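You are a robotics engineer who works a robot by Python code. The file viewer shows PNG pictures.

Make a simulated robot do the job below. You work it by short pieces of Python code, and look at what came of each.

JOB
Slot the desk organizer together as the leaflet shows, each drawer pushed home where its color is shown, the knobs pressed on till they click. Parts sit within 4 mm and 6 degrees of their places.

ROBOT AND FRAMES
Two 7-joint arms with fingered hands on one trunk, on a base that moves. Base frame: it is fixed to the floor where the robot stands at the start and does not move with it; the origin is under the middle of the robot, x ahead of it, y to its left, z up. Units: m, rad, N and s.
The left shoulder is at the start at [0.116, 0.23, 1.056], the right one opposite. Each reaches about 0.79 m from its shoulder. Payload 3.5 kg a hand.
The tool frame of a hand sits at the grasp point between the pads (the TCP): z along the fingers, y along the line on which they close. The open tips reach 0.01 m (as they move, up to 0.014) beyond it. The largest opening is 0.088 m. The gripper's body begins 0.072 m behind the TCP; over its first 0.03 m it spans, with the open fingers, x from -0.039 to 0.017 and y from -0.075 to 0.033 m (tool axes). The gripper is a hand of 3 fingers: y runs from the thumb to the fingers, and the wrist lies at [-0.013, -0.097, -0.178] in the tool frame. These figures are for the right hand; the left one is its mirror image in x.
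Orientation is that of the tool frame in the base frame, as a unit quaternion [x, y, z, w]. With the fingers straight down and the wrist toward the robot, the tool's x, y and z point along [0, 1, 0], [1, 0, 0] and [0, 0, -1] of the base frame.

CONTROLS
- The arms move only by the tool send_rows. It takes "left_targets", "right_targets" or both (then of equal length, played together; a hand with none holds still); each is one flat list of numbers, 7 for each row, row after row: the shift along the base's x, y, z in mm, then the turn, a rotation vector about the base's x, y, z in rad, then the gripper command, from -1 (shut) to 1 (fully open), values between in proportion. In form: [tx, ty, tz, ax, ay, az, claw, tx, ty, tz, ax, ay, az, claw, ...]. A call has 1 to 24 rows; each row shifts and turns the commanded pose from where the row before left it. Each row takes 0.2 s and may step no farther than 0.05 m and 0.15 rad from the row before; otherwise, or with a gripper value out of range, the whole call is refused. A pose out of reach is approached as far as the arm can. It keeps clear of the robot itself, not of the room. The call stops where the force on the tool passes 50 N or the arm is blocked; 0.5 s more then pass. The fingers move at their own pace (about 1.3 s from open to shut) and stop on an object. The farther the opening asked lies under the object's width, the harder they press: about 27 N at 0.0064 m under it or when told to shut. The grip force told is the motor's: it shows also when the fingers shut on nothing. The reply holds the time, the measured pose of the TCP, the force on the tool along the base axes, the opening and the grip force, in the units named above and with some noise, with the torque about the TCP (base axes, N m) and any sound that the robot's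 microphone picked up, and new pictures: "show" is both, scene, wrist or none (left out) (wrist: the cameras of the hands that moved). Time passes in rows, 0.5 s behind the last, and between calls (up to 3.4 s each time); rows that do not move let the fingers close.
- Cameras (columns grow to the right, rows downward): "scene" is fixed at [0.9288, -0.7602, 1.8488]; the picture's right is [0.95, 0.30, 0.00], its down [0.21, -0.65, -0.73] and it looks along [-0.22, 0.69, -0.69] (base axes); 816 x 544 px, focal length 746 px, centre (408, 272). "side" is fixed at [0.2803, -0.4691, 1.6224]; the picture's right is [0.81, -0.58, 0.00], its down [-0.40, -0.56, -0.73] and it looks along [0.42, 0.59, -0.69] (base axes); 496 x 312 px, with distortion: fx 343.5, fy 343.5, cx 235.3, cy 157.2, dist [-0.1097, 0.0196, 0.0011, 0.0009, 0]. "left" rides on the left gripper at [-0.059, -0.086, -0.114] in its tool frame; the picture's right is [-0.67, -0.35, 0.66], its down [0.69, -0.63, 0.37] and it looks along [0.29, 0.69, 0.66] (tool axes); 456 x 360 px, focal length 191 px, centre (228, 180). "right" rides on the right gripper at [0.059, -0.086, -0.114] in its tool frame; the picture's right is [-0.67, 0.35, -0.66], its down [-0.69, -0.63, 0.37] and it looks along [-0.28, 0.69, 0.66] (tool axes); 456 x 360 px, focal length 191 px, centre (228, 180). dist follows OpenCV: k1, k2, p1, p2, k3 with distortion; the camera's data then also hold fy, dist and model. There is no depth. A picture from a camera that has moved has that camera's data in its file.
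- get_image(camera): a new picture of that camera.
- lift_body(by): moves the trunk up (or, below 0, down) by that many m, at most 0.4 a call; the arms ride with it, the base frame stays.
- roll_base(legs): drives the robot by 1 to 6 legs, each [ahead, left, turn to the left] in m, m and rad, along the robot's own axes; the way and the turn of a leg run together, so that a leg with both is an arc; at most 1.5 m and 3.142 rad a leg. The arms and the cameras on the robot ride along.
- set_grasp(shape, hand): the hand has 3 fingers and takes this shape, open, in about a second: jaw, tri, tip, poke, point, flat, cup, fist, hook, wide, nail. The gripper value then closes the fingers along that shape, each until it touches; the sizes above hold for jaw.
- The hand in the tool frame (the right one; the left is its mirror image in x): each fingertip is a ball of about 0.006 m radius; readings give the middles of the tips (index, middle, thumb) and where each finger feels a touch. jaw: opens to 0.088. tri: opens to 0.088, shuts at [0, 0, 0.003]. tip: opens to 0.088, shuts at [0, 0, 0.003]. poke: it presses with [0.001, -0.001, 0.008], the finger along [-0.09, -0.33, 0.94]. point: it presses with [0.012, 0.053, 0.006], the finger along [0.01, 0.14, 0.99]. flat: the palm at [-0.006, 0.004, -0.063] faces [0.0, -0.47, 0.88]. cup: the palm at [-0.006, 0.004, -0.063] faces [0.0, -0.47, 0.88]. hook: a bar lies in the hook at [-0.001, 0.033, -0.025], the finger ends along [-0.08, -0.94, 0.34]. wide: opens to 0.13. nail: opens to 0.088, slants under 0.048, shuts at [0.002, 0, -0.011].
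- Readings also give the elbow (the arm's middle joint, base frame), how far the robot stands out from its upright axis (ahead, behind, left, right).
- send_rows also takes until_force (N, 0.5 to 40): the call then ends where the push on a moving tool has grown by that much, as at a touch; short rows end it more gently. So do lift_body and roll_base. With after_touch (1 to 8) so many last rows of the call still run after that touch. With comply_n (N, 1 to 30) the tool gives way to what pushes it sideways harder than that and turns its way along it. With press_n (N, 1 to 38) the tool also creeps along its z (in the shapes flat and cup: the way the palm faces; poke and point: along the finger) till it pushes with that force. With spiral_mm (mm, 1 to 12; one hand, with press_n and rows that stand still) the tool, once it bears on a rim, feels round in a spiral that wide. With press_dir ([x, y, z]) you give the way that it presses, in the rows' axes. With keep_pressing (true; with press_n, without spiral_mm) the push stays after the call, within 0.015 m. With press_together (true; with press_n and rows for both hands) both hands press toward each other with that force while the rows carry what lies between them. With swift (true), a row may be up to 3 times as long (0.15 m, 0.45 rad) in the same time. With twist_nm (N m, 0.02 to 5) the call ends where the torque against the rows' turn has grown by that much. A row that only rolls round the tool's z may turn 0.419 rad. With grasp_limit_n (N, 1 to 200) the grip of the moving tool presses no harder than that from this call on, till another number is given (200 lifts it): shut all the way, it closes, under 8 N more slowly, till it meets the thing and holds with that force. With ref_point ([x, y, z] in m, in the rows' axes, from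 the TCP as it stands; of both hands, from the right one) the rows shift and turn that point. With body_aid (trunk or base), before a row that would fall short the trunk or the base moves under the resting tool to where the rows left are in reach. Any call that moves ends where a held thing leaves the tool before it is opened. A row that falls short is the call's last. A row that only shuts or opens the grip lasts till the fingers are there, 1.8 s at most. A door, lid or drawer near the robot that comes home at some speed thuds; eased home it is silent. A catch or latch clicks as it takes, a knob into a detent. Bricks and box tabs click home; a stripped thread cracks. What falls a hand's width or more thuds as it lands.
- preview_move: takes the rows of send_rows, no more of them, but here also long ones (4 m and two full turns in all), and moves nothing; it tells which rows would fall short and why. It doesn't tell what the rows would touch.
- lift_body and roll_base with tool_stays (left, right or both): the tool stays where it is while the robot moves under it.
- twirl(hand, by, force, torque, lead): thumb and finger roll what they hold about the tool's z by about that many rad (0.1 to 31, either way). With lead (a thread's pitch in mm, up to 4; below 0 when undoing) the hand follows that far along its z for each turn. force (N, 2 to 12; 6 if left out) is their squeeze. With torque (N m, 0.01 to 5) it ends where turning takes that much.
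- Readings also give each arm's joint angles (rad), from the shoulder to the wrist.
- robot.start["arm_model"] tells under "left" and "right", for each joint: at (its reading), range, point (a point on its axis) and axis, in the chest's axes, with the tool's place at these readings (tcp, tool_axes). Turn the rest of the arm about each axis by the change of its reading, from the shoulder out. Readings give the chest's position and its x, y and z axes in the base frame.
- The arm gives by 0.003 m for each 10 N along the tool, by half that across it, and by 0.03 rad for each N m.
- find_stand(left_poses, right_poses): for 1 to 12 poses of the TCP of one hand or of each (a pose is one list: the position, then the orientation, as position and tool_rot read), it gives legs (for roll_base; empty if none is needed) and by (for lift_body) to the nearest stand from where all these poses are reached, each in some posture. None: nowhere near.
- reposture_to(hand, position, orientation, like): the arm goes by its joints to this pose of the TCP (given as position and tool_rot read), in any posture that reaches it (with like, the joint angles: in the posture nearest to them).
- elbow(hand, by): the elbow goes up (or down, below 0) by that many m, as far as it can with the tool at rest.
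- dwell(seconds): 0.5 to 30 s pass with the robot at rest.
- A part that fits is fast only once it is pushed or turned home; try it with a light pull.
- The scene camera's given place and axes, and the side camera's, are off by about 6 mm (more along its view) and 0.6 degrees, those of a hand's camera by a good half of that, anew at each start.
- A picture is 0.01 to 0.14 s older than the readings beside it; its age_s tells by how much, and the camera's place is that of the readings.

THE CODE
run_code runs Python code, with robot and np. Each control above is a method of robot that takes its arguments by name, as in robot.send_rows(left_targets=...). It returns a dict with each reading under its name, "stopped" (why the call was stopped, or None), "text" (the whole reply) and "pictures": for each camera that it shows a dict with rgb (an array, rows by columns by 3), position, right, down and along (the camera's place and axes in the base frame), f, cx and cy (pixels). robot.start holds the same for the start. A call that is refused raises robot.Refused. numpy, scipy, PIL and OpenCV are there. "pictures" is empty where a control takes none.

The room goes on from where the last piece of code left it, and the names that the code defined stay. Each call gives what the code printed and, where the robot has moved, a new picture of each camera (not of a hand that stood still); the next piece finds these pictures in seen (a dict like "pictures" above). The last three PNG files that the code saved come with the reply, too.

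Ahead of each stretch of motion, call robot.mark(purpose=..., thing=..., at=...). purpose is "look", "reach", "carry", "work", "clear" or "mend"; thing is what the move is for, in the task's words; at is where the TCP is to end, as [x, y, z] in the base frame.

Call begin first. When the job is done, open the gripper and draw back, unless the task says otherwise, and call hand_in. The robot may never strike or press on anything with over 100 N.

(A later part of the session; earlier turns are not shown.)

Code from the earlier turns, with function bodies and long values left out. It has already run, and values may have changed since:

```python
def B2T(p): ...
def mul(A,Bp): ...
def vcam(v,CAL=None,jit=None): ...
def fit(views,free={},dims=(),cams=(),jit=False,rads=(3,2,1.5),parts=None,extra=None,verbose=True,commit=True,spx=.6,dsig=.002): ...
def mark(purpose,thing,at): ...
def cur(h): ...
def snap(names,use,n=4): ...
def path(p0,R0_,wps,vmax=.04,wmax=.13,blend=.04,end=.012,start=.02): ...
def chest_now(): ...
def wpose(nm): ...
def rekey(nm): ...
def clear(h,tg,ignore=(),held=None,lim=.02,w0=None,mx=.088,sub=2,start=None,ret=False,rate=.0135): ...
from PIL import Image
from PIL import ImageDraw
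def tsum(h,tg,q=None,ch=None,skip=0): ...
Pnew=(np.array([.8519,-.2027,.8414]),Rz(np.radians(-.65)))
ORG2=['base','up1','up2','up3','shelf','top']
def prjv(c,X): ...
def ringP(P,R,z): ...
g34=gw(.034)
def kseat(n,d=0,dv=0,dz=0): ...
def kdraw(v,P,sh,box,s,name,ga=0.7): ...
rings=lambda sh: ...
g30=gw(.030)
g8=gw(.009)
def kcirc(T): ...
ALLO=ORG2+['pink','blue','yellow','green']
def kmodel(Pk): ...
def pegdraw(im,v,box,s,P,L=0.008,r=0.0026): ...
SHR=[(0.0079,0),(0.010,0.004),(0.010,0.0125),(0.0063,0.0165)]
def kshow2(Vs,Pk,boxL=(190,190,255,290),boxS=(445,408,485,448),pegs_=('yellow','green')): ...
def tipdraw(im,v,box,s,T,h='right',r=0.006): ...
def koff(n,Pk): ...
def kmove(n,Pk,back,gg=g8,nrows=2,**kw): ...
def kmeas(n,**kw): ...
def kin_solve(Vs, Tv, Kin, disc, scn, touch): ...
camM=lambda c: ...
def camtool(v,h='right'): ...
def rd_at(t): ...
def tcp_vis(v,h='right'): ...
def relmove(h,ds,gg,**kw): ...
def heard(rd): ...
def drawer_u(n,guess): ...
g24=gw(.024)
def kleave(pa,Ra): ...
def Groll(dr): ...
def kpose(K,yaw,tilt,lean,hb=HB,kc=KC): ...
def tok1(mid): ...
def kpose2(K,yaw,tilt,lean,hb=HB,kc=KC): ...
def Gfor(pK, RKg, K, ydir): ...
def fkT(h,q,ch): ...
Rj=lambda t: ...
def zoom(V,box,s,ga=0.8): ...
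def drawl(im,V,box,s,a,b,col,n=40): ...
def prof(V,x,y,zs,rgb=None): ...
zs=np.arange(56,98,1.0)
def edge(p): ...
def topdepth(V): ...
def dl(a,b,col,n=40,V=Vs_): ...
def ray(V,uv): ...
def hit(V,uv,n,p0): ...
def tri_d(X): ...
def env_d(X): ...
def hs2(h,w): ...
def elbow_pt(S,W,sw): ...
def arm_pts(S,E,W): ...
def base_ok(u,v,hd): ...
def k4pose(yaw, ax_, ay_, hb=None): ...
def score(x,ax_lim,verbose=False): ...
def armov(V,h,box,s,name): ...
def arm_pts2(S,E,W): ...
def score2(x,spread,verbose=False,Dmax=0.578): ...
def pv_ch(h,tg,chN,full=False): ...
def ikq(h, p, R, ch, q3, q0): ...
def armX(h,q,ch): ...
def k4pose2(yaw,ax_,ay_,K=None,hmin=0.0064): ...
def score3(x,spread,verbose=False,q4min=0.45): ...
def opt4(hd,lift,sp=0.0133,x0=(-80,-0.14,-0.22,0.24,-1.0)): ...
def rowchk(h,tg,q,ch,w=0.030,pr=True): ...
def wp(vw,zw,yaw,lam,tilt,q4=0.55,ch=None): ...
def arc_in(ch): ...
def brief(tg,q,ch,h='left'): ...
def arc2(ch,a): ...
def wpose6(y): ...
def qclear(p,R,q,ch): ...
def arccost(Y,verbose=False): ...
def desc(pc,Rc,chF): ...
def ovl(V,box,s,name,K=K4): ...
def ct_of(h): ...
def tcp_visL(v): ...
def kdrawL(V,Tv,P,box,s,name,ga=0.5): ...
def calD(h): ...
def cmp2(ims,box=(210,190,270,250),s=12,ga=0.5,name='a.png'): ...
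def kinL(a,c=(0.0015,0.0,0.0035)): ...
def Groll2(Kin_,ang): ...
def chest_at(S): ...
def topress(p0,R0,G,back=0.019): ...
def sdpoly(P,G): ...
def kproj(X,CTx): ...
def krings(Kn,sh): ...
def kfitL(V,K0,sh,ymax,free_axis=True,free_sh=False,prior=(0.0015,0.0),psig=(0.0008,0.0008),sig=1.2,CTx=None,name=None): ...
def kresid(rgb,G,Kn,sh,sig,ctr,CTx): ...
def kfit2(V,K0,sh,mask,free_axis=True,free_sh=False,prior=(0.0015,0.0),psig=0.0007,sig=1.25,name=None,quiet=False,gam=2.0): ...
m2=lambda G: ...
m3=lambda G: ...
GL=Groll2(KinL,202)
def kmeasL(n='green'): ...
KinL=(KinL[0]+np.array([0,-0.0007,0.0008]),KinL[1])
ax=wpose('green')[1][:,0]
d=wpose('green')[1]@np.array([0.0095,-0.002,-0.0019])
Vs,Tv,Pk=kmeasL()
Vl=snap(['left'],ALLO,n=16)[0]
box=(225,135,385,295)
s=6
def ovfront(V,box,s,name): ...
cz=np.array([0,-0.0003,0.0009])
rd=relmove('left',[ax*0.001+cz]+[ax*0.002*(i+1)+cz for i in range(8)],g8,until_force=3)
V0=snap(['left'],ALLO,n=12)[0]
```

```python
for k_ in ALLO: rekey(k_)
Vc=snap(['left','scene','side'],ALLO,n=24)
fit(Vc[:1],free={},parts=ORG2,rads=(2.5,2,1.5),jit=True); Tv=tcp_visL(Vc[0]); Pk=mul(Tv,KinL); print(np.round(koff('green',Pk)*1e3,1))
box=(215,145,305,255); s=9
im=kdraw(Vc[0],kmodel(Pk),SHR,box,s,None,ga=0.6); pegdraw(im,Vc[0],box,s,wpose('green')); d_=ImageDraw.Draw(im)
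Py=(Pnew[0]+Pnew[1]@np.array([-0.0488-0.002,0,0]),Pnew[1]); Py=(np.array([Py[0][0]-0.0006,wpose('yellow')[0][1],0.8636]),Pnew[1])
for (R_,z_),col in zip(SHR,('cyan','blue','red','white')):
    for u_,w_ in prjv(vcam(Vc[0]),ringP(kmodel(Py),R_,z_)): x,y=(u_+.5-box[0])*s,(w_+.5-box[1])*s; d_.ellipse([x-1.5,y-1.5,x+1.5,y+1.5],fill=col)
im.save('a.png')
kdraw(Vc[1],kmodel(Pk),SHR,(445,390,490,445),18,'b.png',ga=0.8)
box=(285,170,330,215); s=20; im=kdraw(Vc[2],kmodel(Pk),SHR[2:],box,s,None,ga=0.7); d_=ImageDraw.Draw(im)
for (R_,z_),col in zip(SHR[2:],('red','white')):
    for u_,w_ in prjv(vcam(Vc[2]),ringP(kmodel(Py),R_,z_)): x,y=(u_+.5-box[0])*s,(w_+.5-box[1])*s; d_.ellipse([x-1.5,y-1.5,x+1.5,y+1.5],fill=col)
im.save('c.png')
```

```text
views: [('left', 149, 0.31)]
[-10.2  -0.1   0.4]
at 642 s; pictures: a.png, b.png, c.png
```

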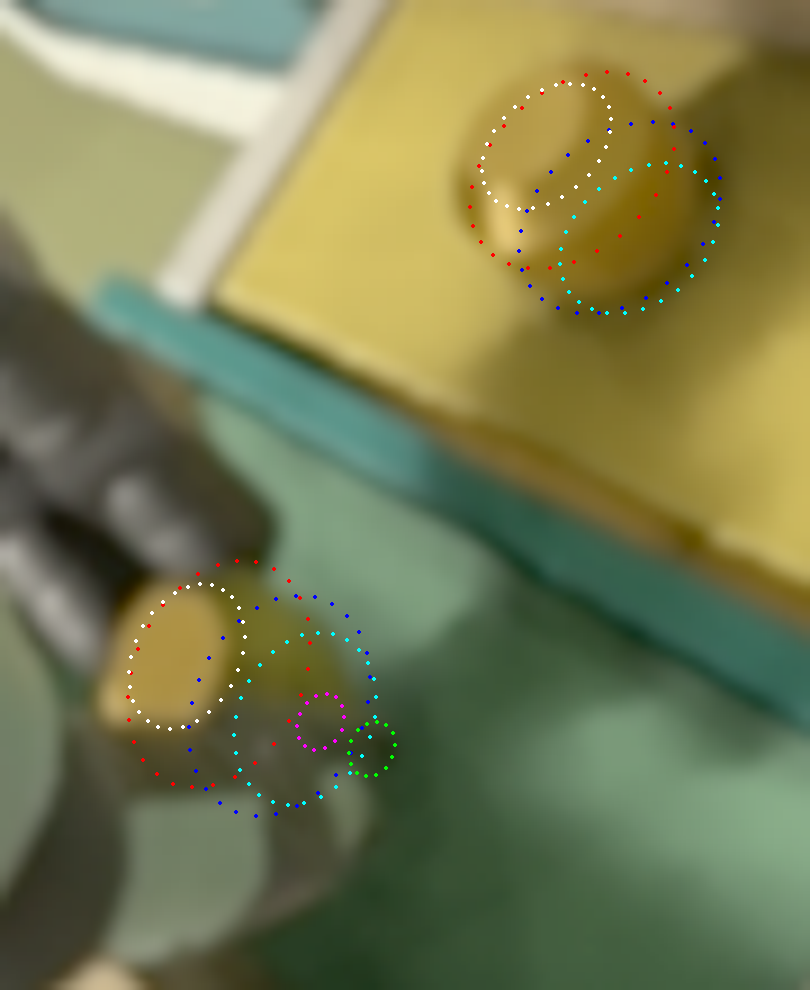

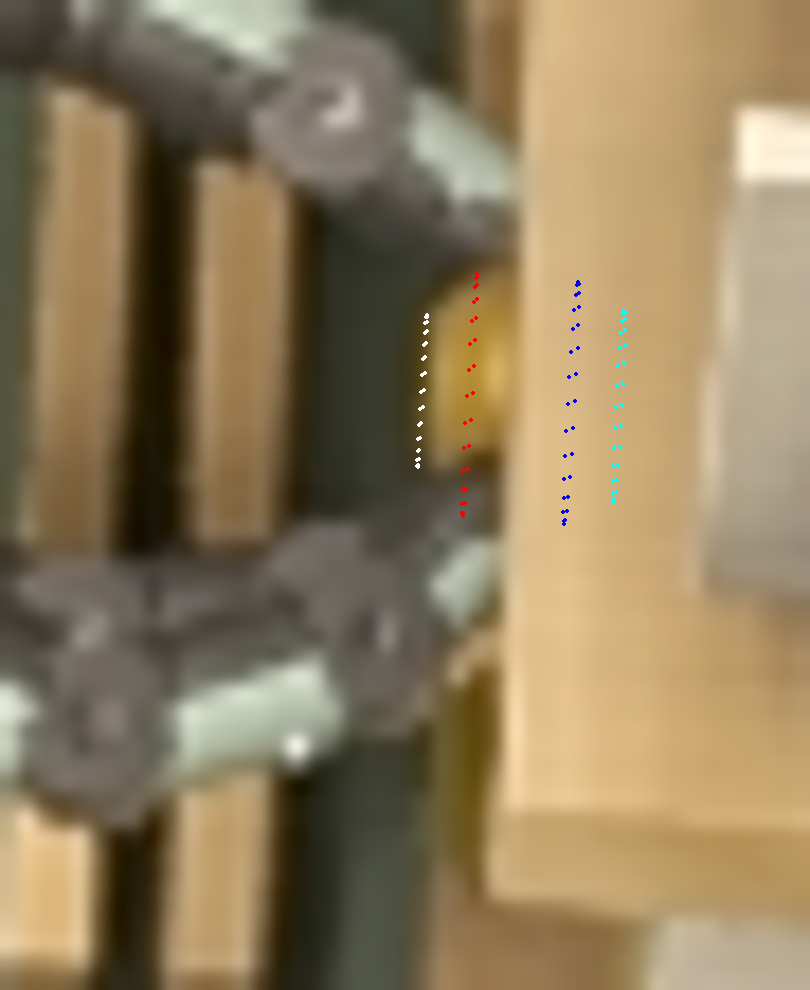

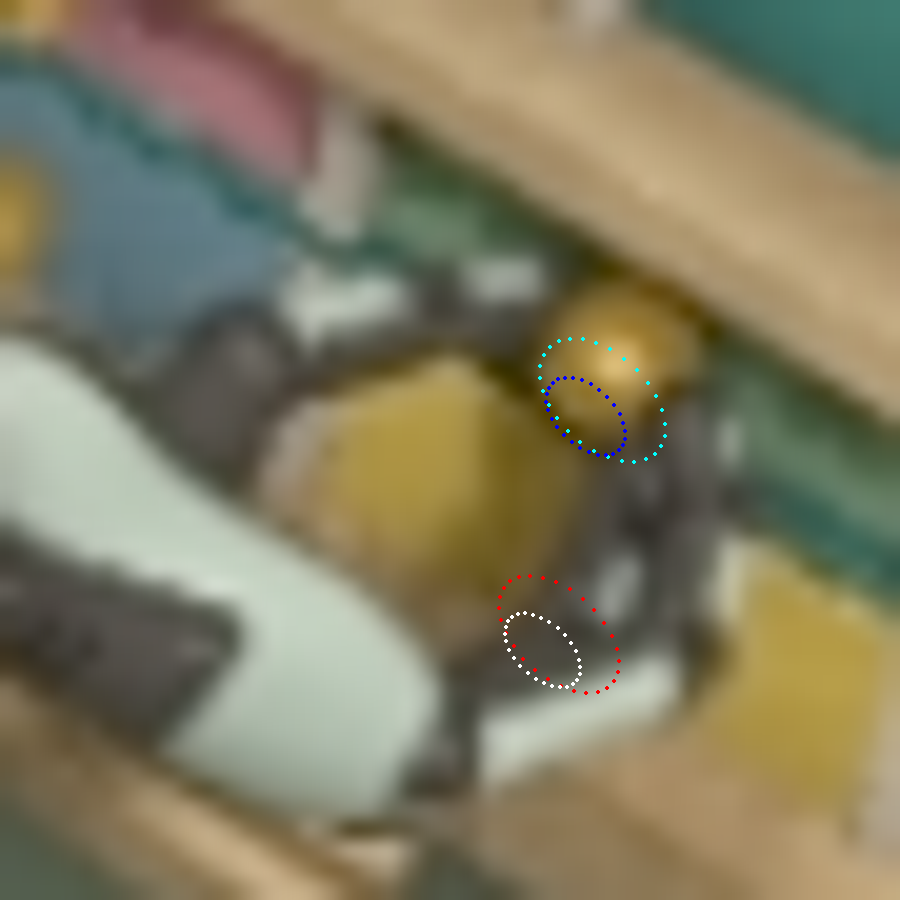

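```python
KinL=(KinL[0]+np.array([0.0014,0.0012,-0.0008]),KinL[1]); print(np.round(koff('green',mul(Tv,KinL))*1e3,1))
mark('mend','knob onto the green drawer',mul(kseat('green',-0.002),GL)[0])
rd=relmove('left',[-ax*0.002,-ax*0.002+[0,0.0016,-0.0009]],g8); print(kcirc(rd['left_touch']))
def kcheck():
    Vc=snap(['left','scene'],ALLO,n=20); print('by readings',np.round(koff('green',mul(tcp_visL(Vc[0]),KinL))*1e3,1))
    fit(Vc[:1],free={},parts=ORG2,rads=(2.5,2,1.5),jit=True); Tv=tcp_visL(Vc[0]); Pk=mul(Tv,KinL); print('by picture',np.round(koff('green',Pk)*1e3,1))
    kshow2(Vc,Pk,boxL=(210,185,290,260),boxS=(445,385,495,435),pegs_=('green',)); return Vc,Tv,Pk
Vc,Tv,Pk=kcheck()
```

```text
[-11.   -1.7   1.3]
left p [ 0.7845 -0.2525  0.9141] y [-0.112 -0.921 -0.373] z [ 0.993 -0.089 -0.078] F [0.1 0.1 0.4] M [-0.04  0.03 -0.02] w 0.0147 gf 7.7
   q [ 1.66  1.52 -0.96  1.94 -2.37  0.63  1.98] el [0.462 0.091 0.951] tips [[-0.0052, 0.0117, 0.0031], [0.0095, 0.0126, 0.0027], [-0.0005, -0.0131, 0.0025]]
  > left_touch: [[-0.0026, 0.0085, 0.0031], [0.006, 0.0098, 0.0023], [-0.0004, -0.009, 0.002]]
  > left joints allow a turn about the tool's z of: [2.793, -1.92]
   err mm [ 3.1  0.7 -0.4] deg [ 0.08  0.   -0.08]
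(array([0.003 , 0.0003]), np.float64(0.009932849363639017), np.float64(0.002466666666666667))
by readings [-10.6  -0.2  -0.4]
views: [('left', 145, 0.33)]
by picture [-10.5  -0.7  -0.5]
at 643 s; pictures: scene, side, a.png, b.png
```

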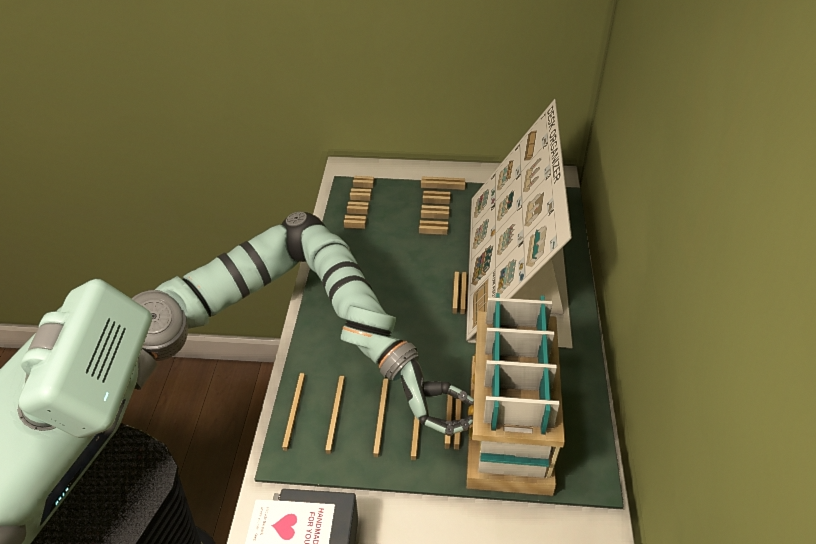

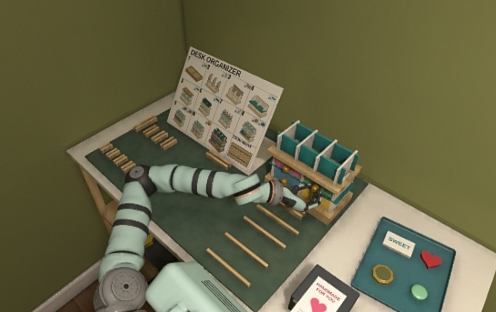

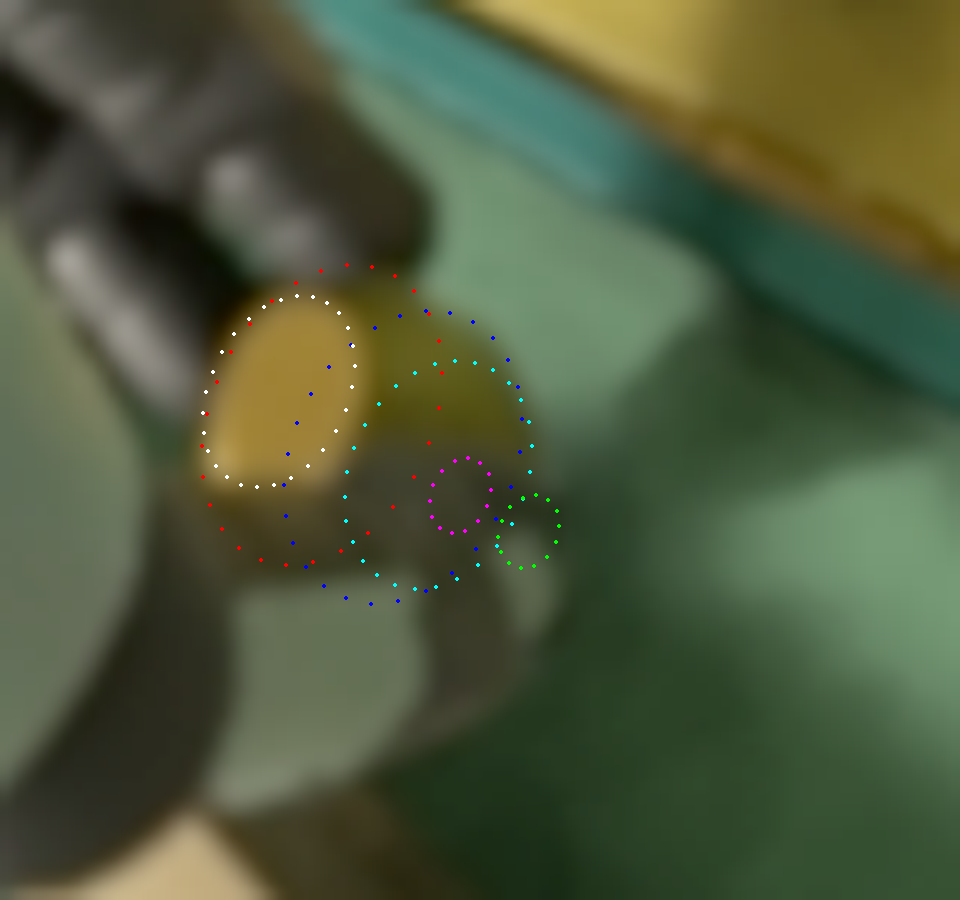

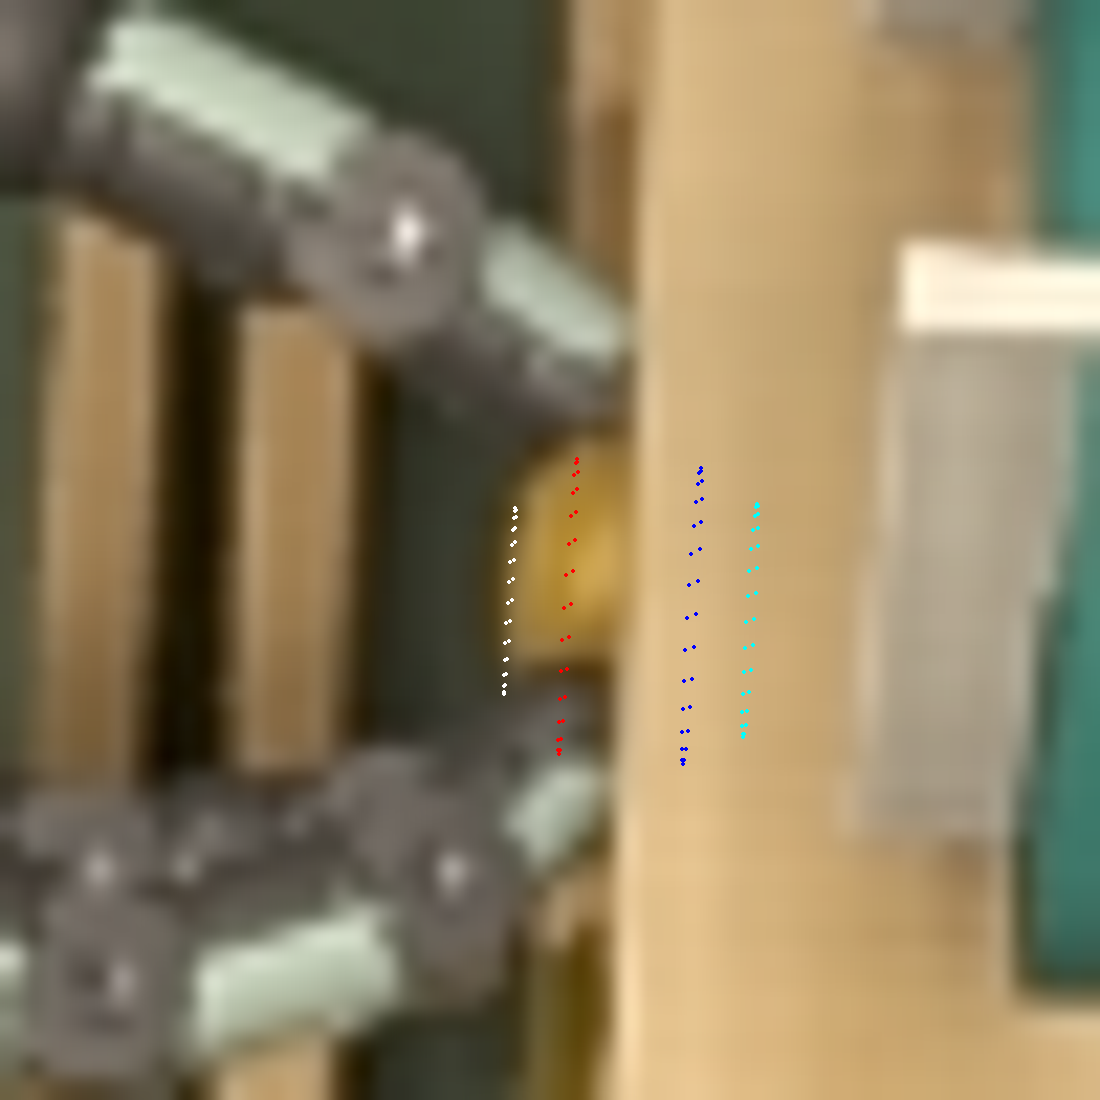

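```python
cz=np.array([0,0.0003,0.0])
mark('work','knob onto the green drawer',mul(kseat('green',-0.002),GL)[0])
rd=relmove('left',[ax*0.0015*(i+1)+cz for i in range(8)],g8,until_force=3)
print(heard(rd),rd['stopped'],kcirc(rd['left_touch']))
Vc,Tv,Pk=kcheck(); print(topdepth(Vc[0]))
```

```text
STOPPED: stopped in row 8 (left hand): the force on the tool changed by as much as was asked; the commanded pose now lies on the row's line, as far along as the tool got
left p [ 0.7938 -0.2532  0.9126] y [-0.112 -0.921 -0.373] z [ 0.993 -0.09  -0.077] F [-1.1  0.   0.9] M [ 0.02 -0.    0.02] w 0.0147 gf 8.2
   q [ 1.67  1.5  -0.96  1.9  -2.35  0.62  1.95] el [0.463 0.088 0.945] tips [[-0.0045, 0.0111, 0.0025], [0.0095, 0.0126, 0.0027], [-0.0005, -0.0131, 0.0025]]
  > left_touch: [[-0.003, 0.0078, 0.0032], [0.0062, 0.0093, 0.001], [0.0001, -0.0093, 0.0031]]
  > left joints allow a turn about the tool's z of: [2.793, -2.094]
  > heard: snap
  > stopped in row 8 (left hand): the force on the tool changed by as much as was asked; the commanded pose now lies on the row's line, as far along as the tool got
   err mm [-2.7 -0.9 -1.5] deg [ 0.   -0.08 -0.01]
['heard: snap'] stopped in row 8 (left hand): the force on the tool changed by as much as was asked; the commanded pose now lies on the row's line, as far along as the tool got (array([0.003 , 0.0001]), np.float64(0.009788900674729224), np.float64(0.002433333333333334))
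by readings [-2.7  0.8 -0.5]
views: [('left', 150, 0.28)]
by picture [-3.  -0.3 -0.4]
(np.float64(76.9), {'pink': np.float64(-47.2), 'green': np.float64(-46.2)})
at 645 s; pictures: scene, left, side, a.png, b.png
```

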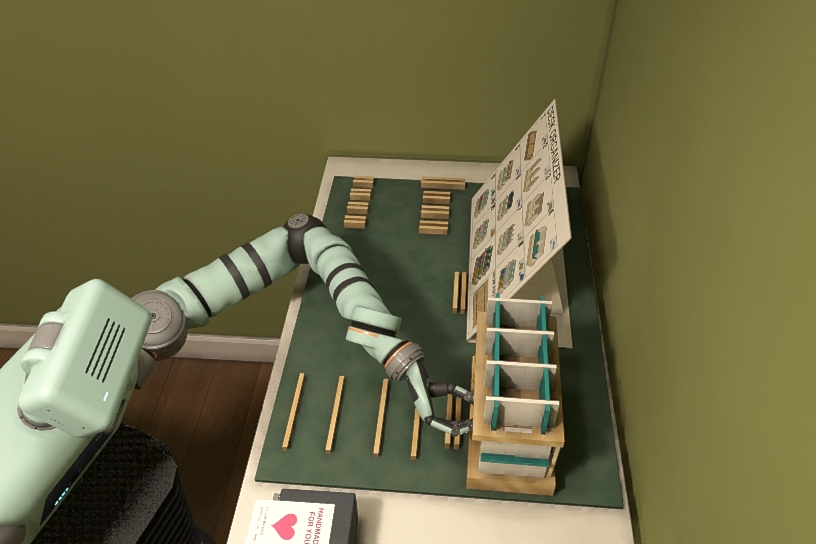

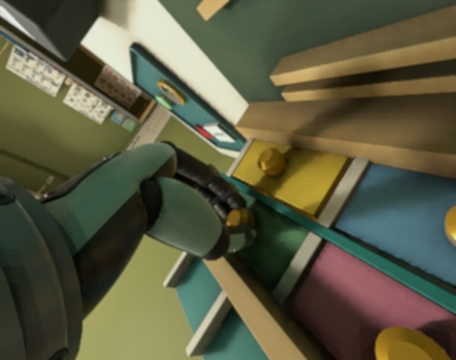

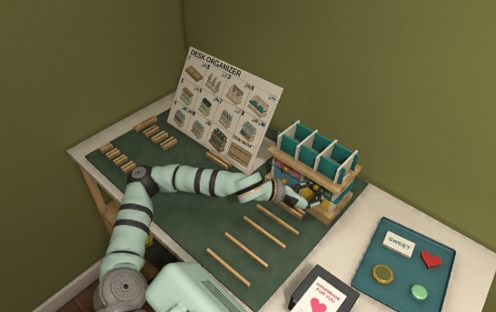

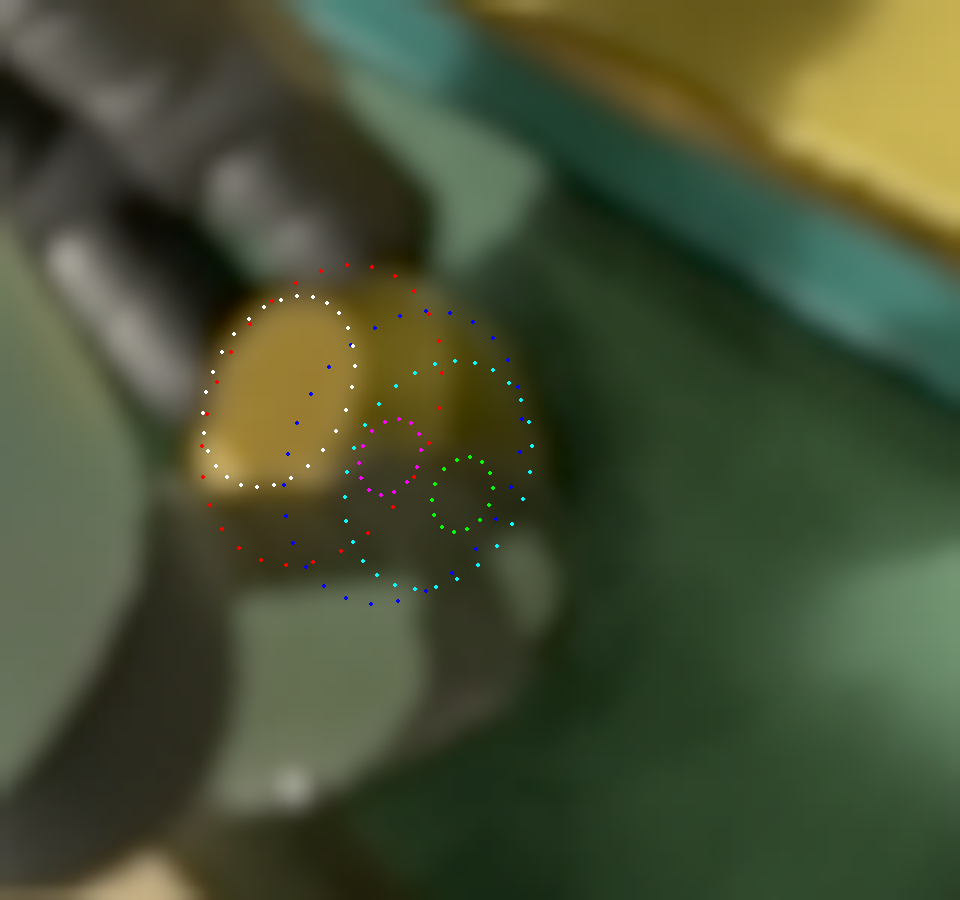

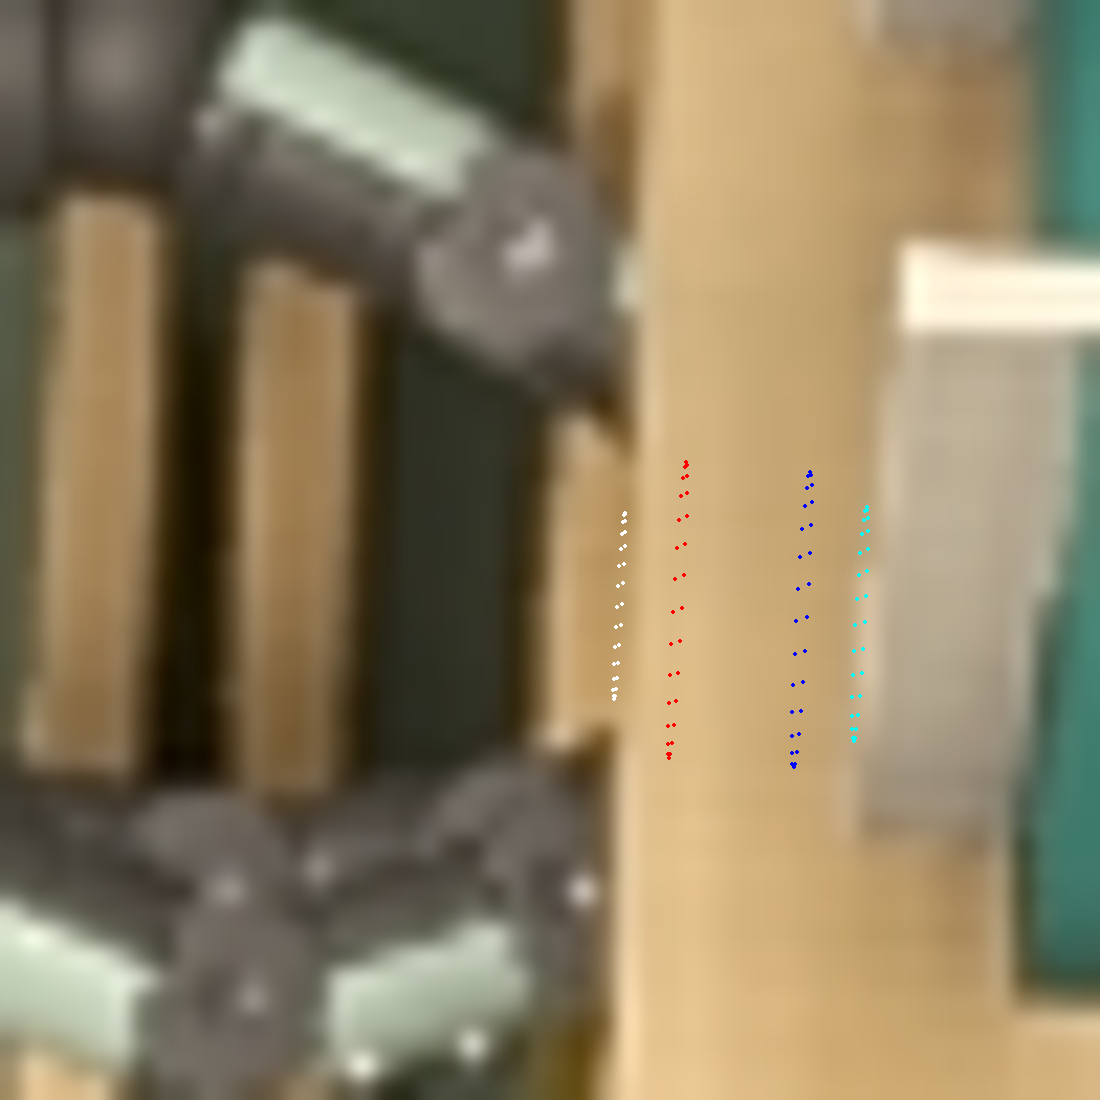

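```python
Vbefore=Vc[0]
mark('work','light pull on the green drawer knob',cur('left')[0]-ax*0.005)
rd=relmove('left',[-ax*0.0025,-ax*0.005],g8); print(heard(rd),kcirc(rd['left_touch']))
Vc,Tv,Pk=kcheck(); print(topdepth(Vc[0]))
for V_ in (Vbefore,Vc[0]):
    for lab,x,y in (('upright',-50.2,np.linspace(-2.5,2.5,5)),('green',-48,np.linspace(-20,-12,6)),('pink',-47,np.linspace(14,26,6))): print(lab,np.round(prof(V_,x,y,zs)[::2]).astype(int))
A=np.hstack([np.array(zoom(V_,(215,170,365,340),5,ga=0.7)) for V_ in (Vbefore,Vc[0])]); Image.fromarray(A).save('c.png')
```

```text
left p [ 0.7882 -0.252   0.9148] y [-0.111 -0.921 -0.372] z [ 0.993 -0.088 -0.08 ] F [-0.4  0.6 -0.5] M [ 0.03 -0.03  0.  ] w 0.0147 gf 8.5
   q [ 1.66  1.52 -0.96  1.92 -2.35  0.63  1.96] el [0.465 0.087 0.949] tips [[-0.0045, 0.0111, 0.0025], [0.0095, 0.0126, 0.0027], [-0.001, -0.0132, 0.0024]]
  > left_touch: [[-0.0032, 0.0073, 0.0033], [0.0067, 0.0085, 0.003], [-0.0004, -0.0094, 0.0017]]
  > left joints allow a turn about the tool's z of: [2.793, -2.094]
   err mm [-0.6  1.2  2.2] deg [-0.05  0.15  0.11]
[] (array([ 0.0027, -0.0003]), np.float64(0.009638316911707884), np.float64(0.0026666666666666666))
by readings [-6.2  0.9  0.3]
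views: [('left', 151, 0.3)]
by picture [-6.3  0.1 -0.1]
(np.float64(76.6), {'pink': np.float64(-47.2), 'green': np.float64(-48.9)})
upright [158 157 157 158 157 157 157 156 151 140 120  91  69  60  57  56  52  46  38  31  28]
green [38 60 78 87 88 81 70 53 41 34 31 29 29 28 27 24 23 19 16 14 12]
pink [119 128 129 129 129 126 118 104  87  66  53  48  47  46  46  45  43  39  35  27  23]
upright [159 157 157 157 157 159 156 153 149 135 113  89  69  59  57  55  50  45  36  30  29]
green [ 60  77  93 103 106 106 104  97  85  66  49  40  35  34  33  30  28  24  20  19  17]
pink [118 128 129 129 129 126 117 103  85  64  52  48  47  47  46  45  42  39  33  25  20]
at 646 s; pictures: scene, left, side, a.png, b.png, c.png
```

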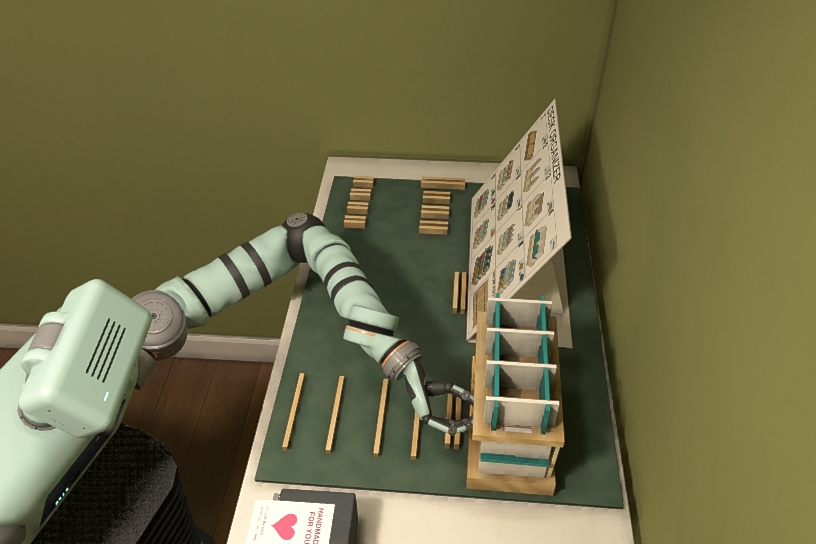

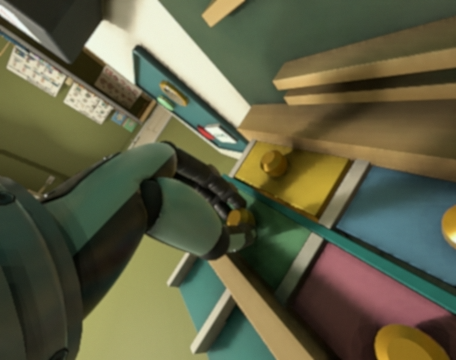

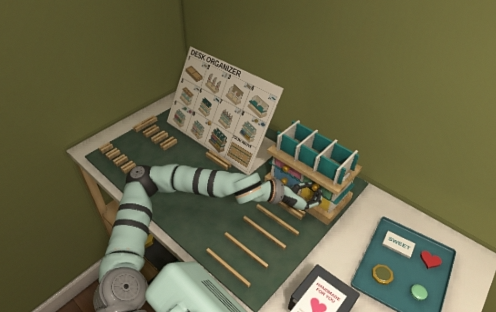

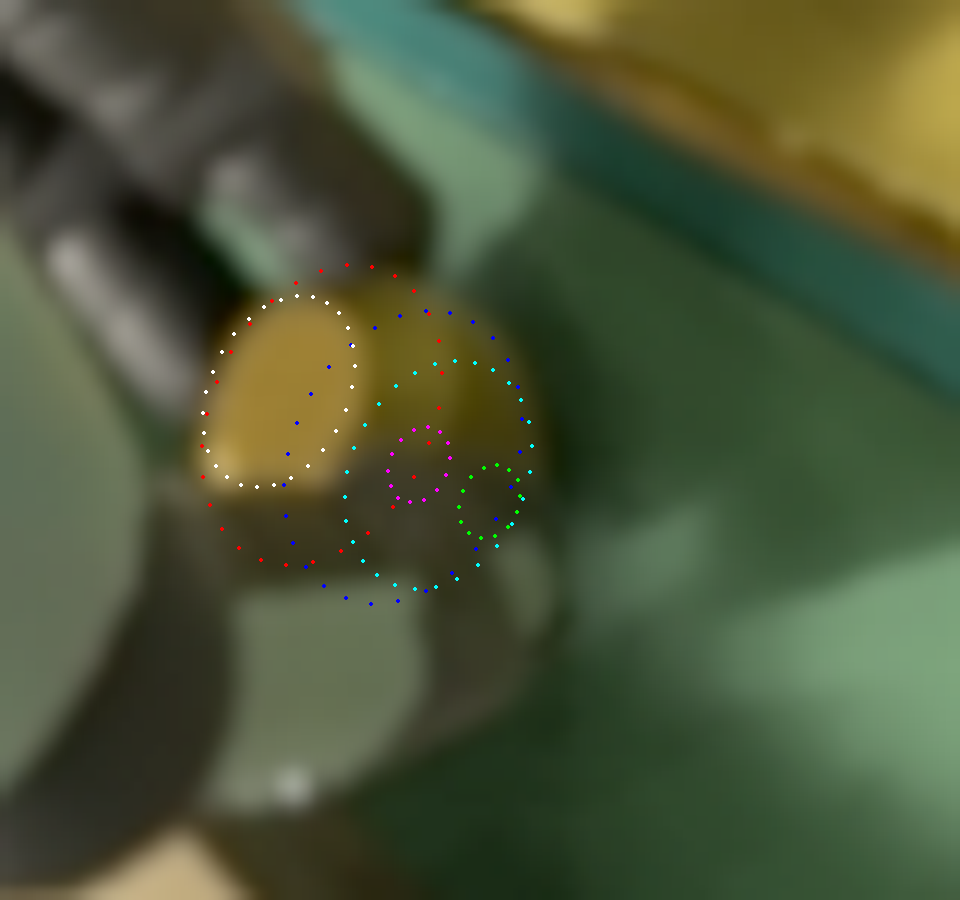

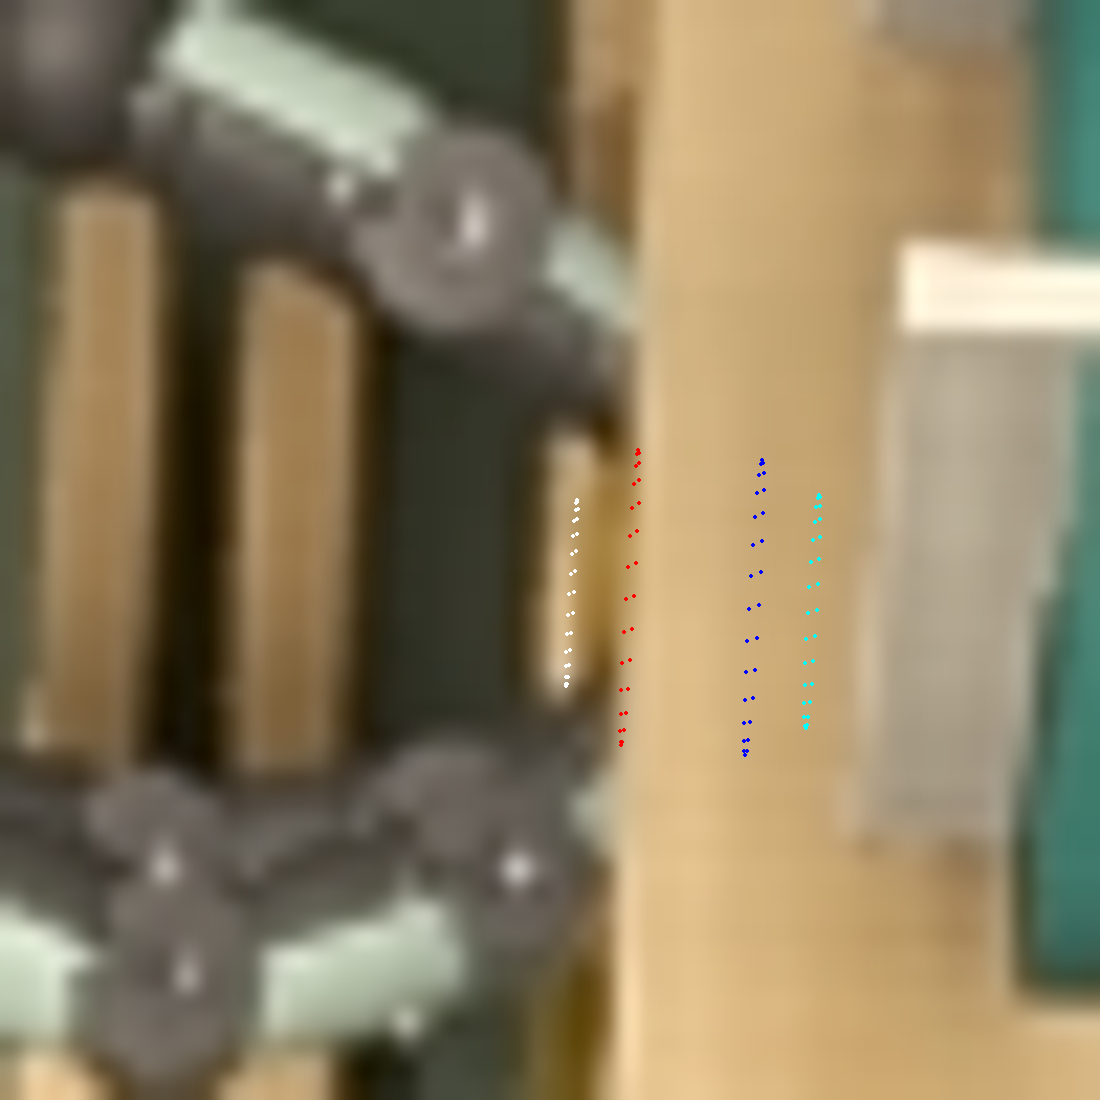

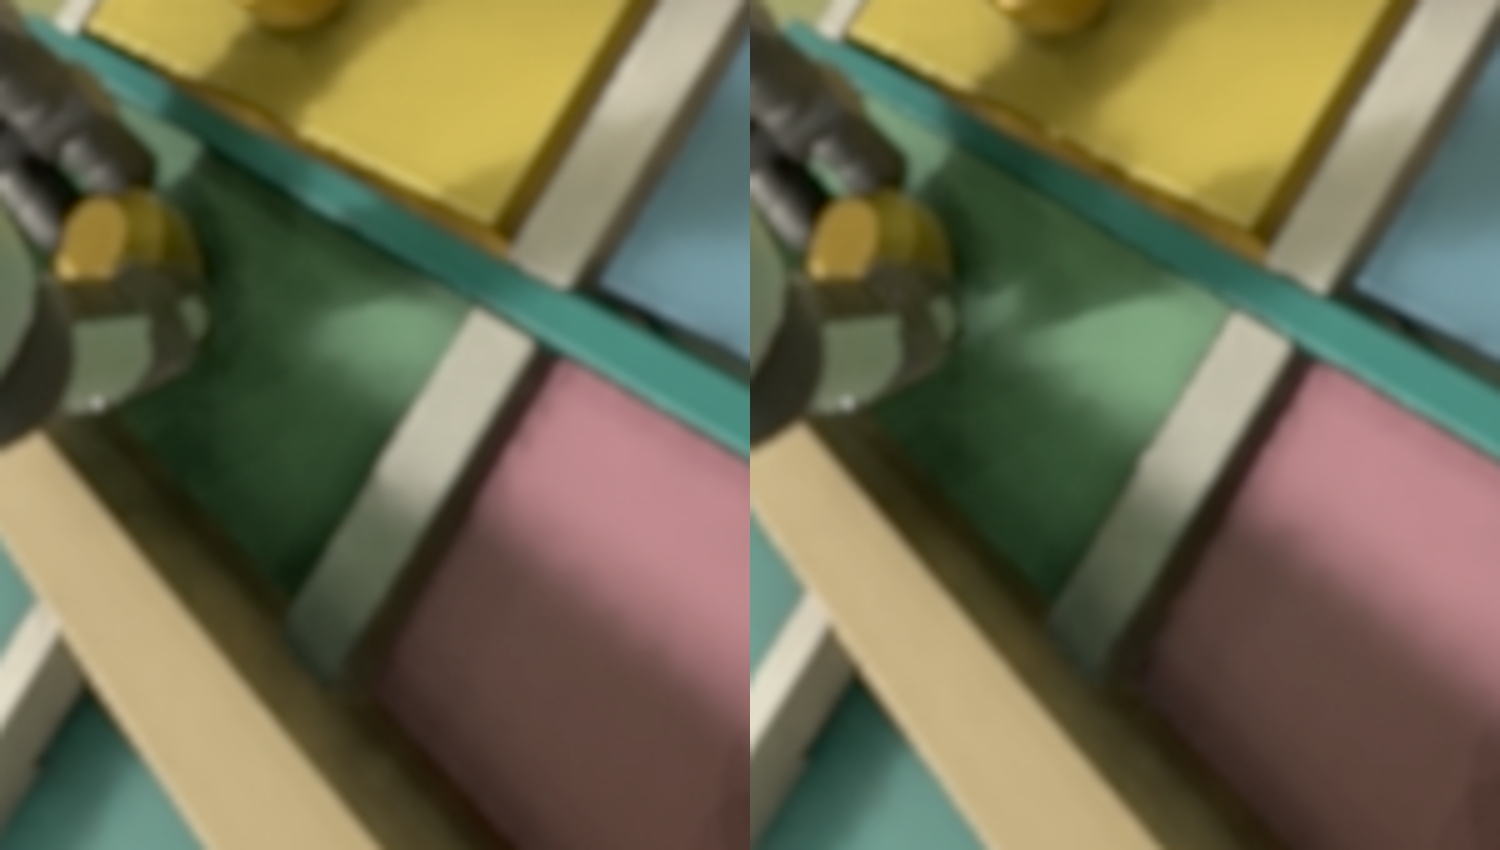

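```python
c=cur('left'); print(c)
p0=np.array(c[0]); 
print(B2T(p0) if False else '')
mark('work','green drawer, eased home by its knob',p0+ax*0.002)
rd=relmove('left',[ax*0.001,ax*0.002,ax*0.002],g8)
print(cur('left'))
Vc,Tv,Pk=kcheck(); print(topdepth(Vc[0]))
```

```text
(array([ 0.7882, -0.252 ,  0.9148]), array([[ 0.0407, -0.1111,  0.993 ],
       [-0.3786, -0.9214, -0.0876],
       [ 0.9247, -0.3723, -0.0796]]))

left p [ 0.7898 -0.2535  0.9145] y [-0.111 -0.921 -0.372] z [ 0.993 -0.088 -0.08 ] F [-0.8 -0.1 -0.1] M [-0.    0.03  0.  ] w 0.0147 gf 7.6
   q [ 1.66  1.51 -0.96  1.92 -2.35  0.63  1.95] el [0.464 0.084 0.949] tips [[-0.0045, 0.0111, 0.0025], [0.0095, 0.0126, 0.0027], [-0.001, -0.0132, 0.0024]]
  > left_touch: [[-0.0023, 0.0084, 0.0032], [0.0058, 0.0084, 0.002], [-0.0005, -0.009, 0.002]]
  > left joints allow a turn about the tool's z of: [2.793, -2.094]
   err mm [-0.5 -1.5 -0.3] deg [0. 0. 0.]
(array([ 0.7898, -0.2535,  0.9145]), array([[ 0.0407, -0.1111,  0.993 ],
       [-0.3786, -0.9214, -0.0876],
       [ 0.9247, -0.3723, -0.0796]]))
by readings [-4.4  0.7  0.6]
views: [('left', 151, 0.28)]
by picture [-5.  -0.4  0.3]
(np.float64(76.6), {'pink': np.float64(-47.0), 'green': np.float64(-48.3)})
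at 646 s; pictures: scene, side, a.png, b.png
```

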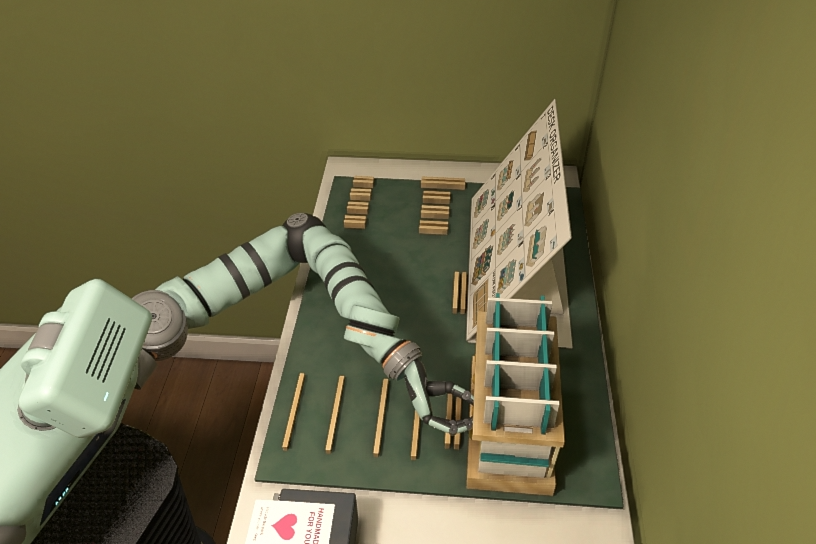

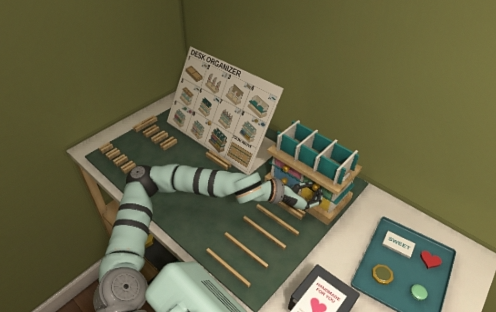

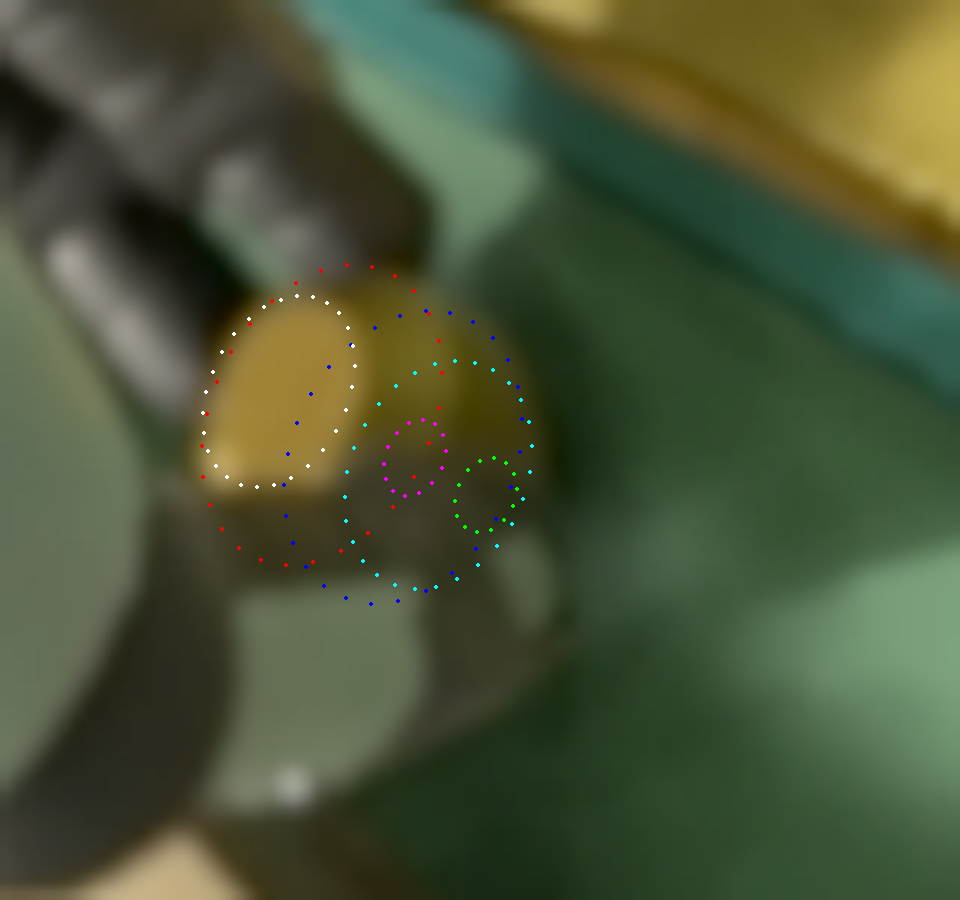

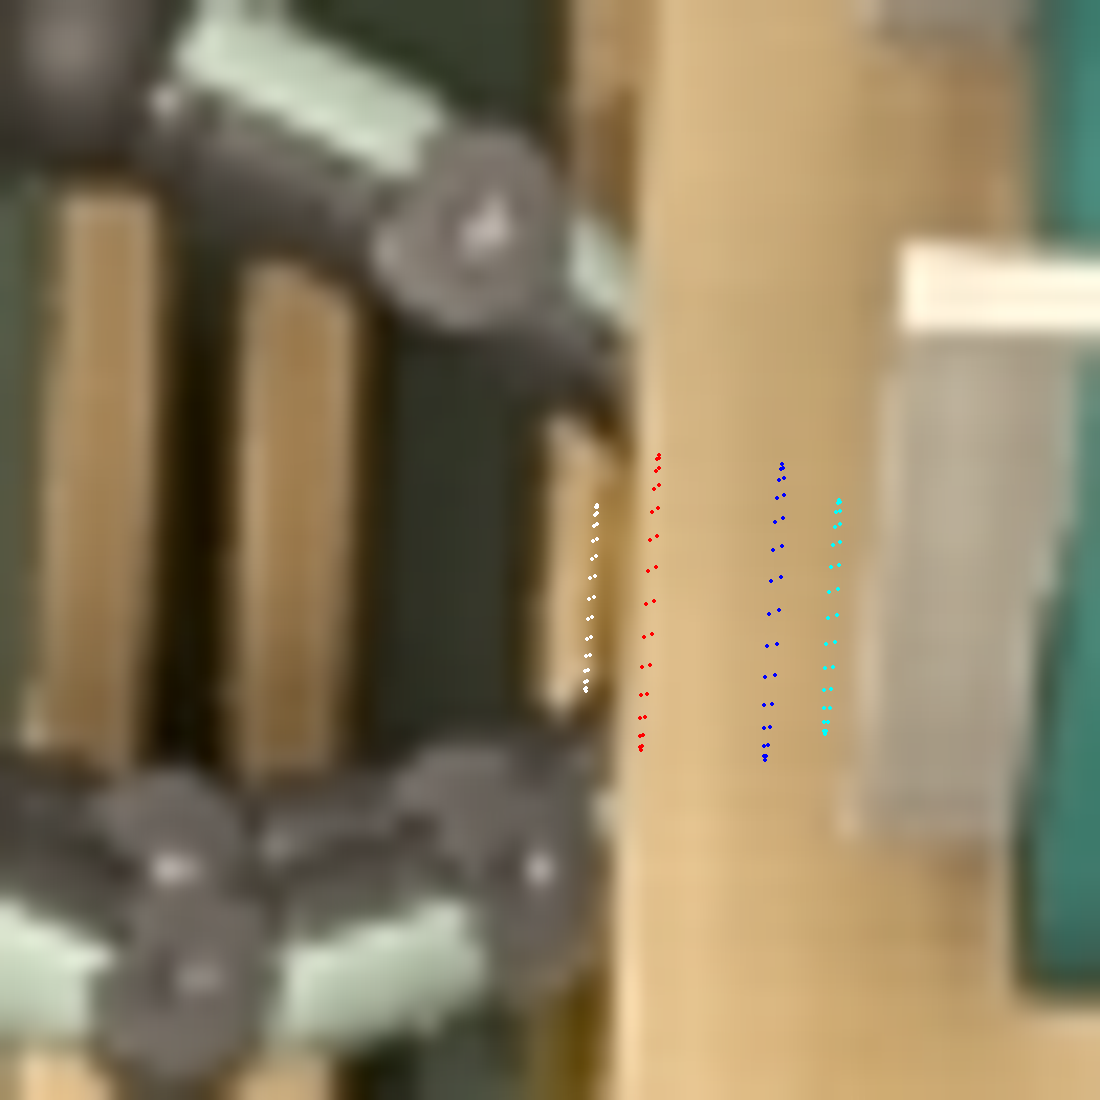

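```python
p0,R0=cur('left')
print(g24,g30,g34)
pb=p0-ax*0.028
pe=np.array([0.67,-0.15,0.99])
tg=[(p0,R0,g24),(p0,R0,g24)]
pp=path(p0,R0,[(p0-ax*0.045,R0,g24),(pe,R0,0.3)],vmax=0.035,blend=0.02,start=0.008,end=0.015)
print(len(pp)); 
for t in pp: print(np.round(t[0],4),round(t[2],2))
tg=tg+list(pp)
print(clear('left',tg))
print(tsum('left',tg))
print(pv_ch('left',tg,chest_now()))
```

```text
-0.4545454545454545 -0.3181818181818181 -0.22727272727272718
8
[ 0.7825 -0.2534  0.9145] -0.45
[ 0.7619 -0.2529  0.9147] -0.45
[ 0.7377 -0.2422  0.9224] 0.3
[ 0.7213 -0.2206  0.9382] 0.3
[ 0.7052 -0.1985  0.9544] 0.3
[ 0.6892 -0.1765  0.9706] 0.3
[ 0.6769 -0.1595  0.9831] 0.3
[ 0.67 -0.15  0.99] 0.3
left clear: green 5.6(thumb@0), shelf 6.6(idx@0), top 10.1(thumb@0), yellow 15.1(idx@0)
None
('margin 0.26 (q4@9) min|q6| 0.43 maxstep 0.19 err 0.1 elz 0.95 end [1.7, 2.1, -0.9, 2.3, -1.7, 0.4, 1.7]', array([ 1.6535,  2.1483, -0.8714,  2.2529, -1.6659,  0.4323,  1.7212]))
every row is in reach
at 646 s; pictures: scene, side
```

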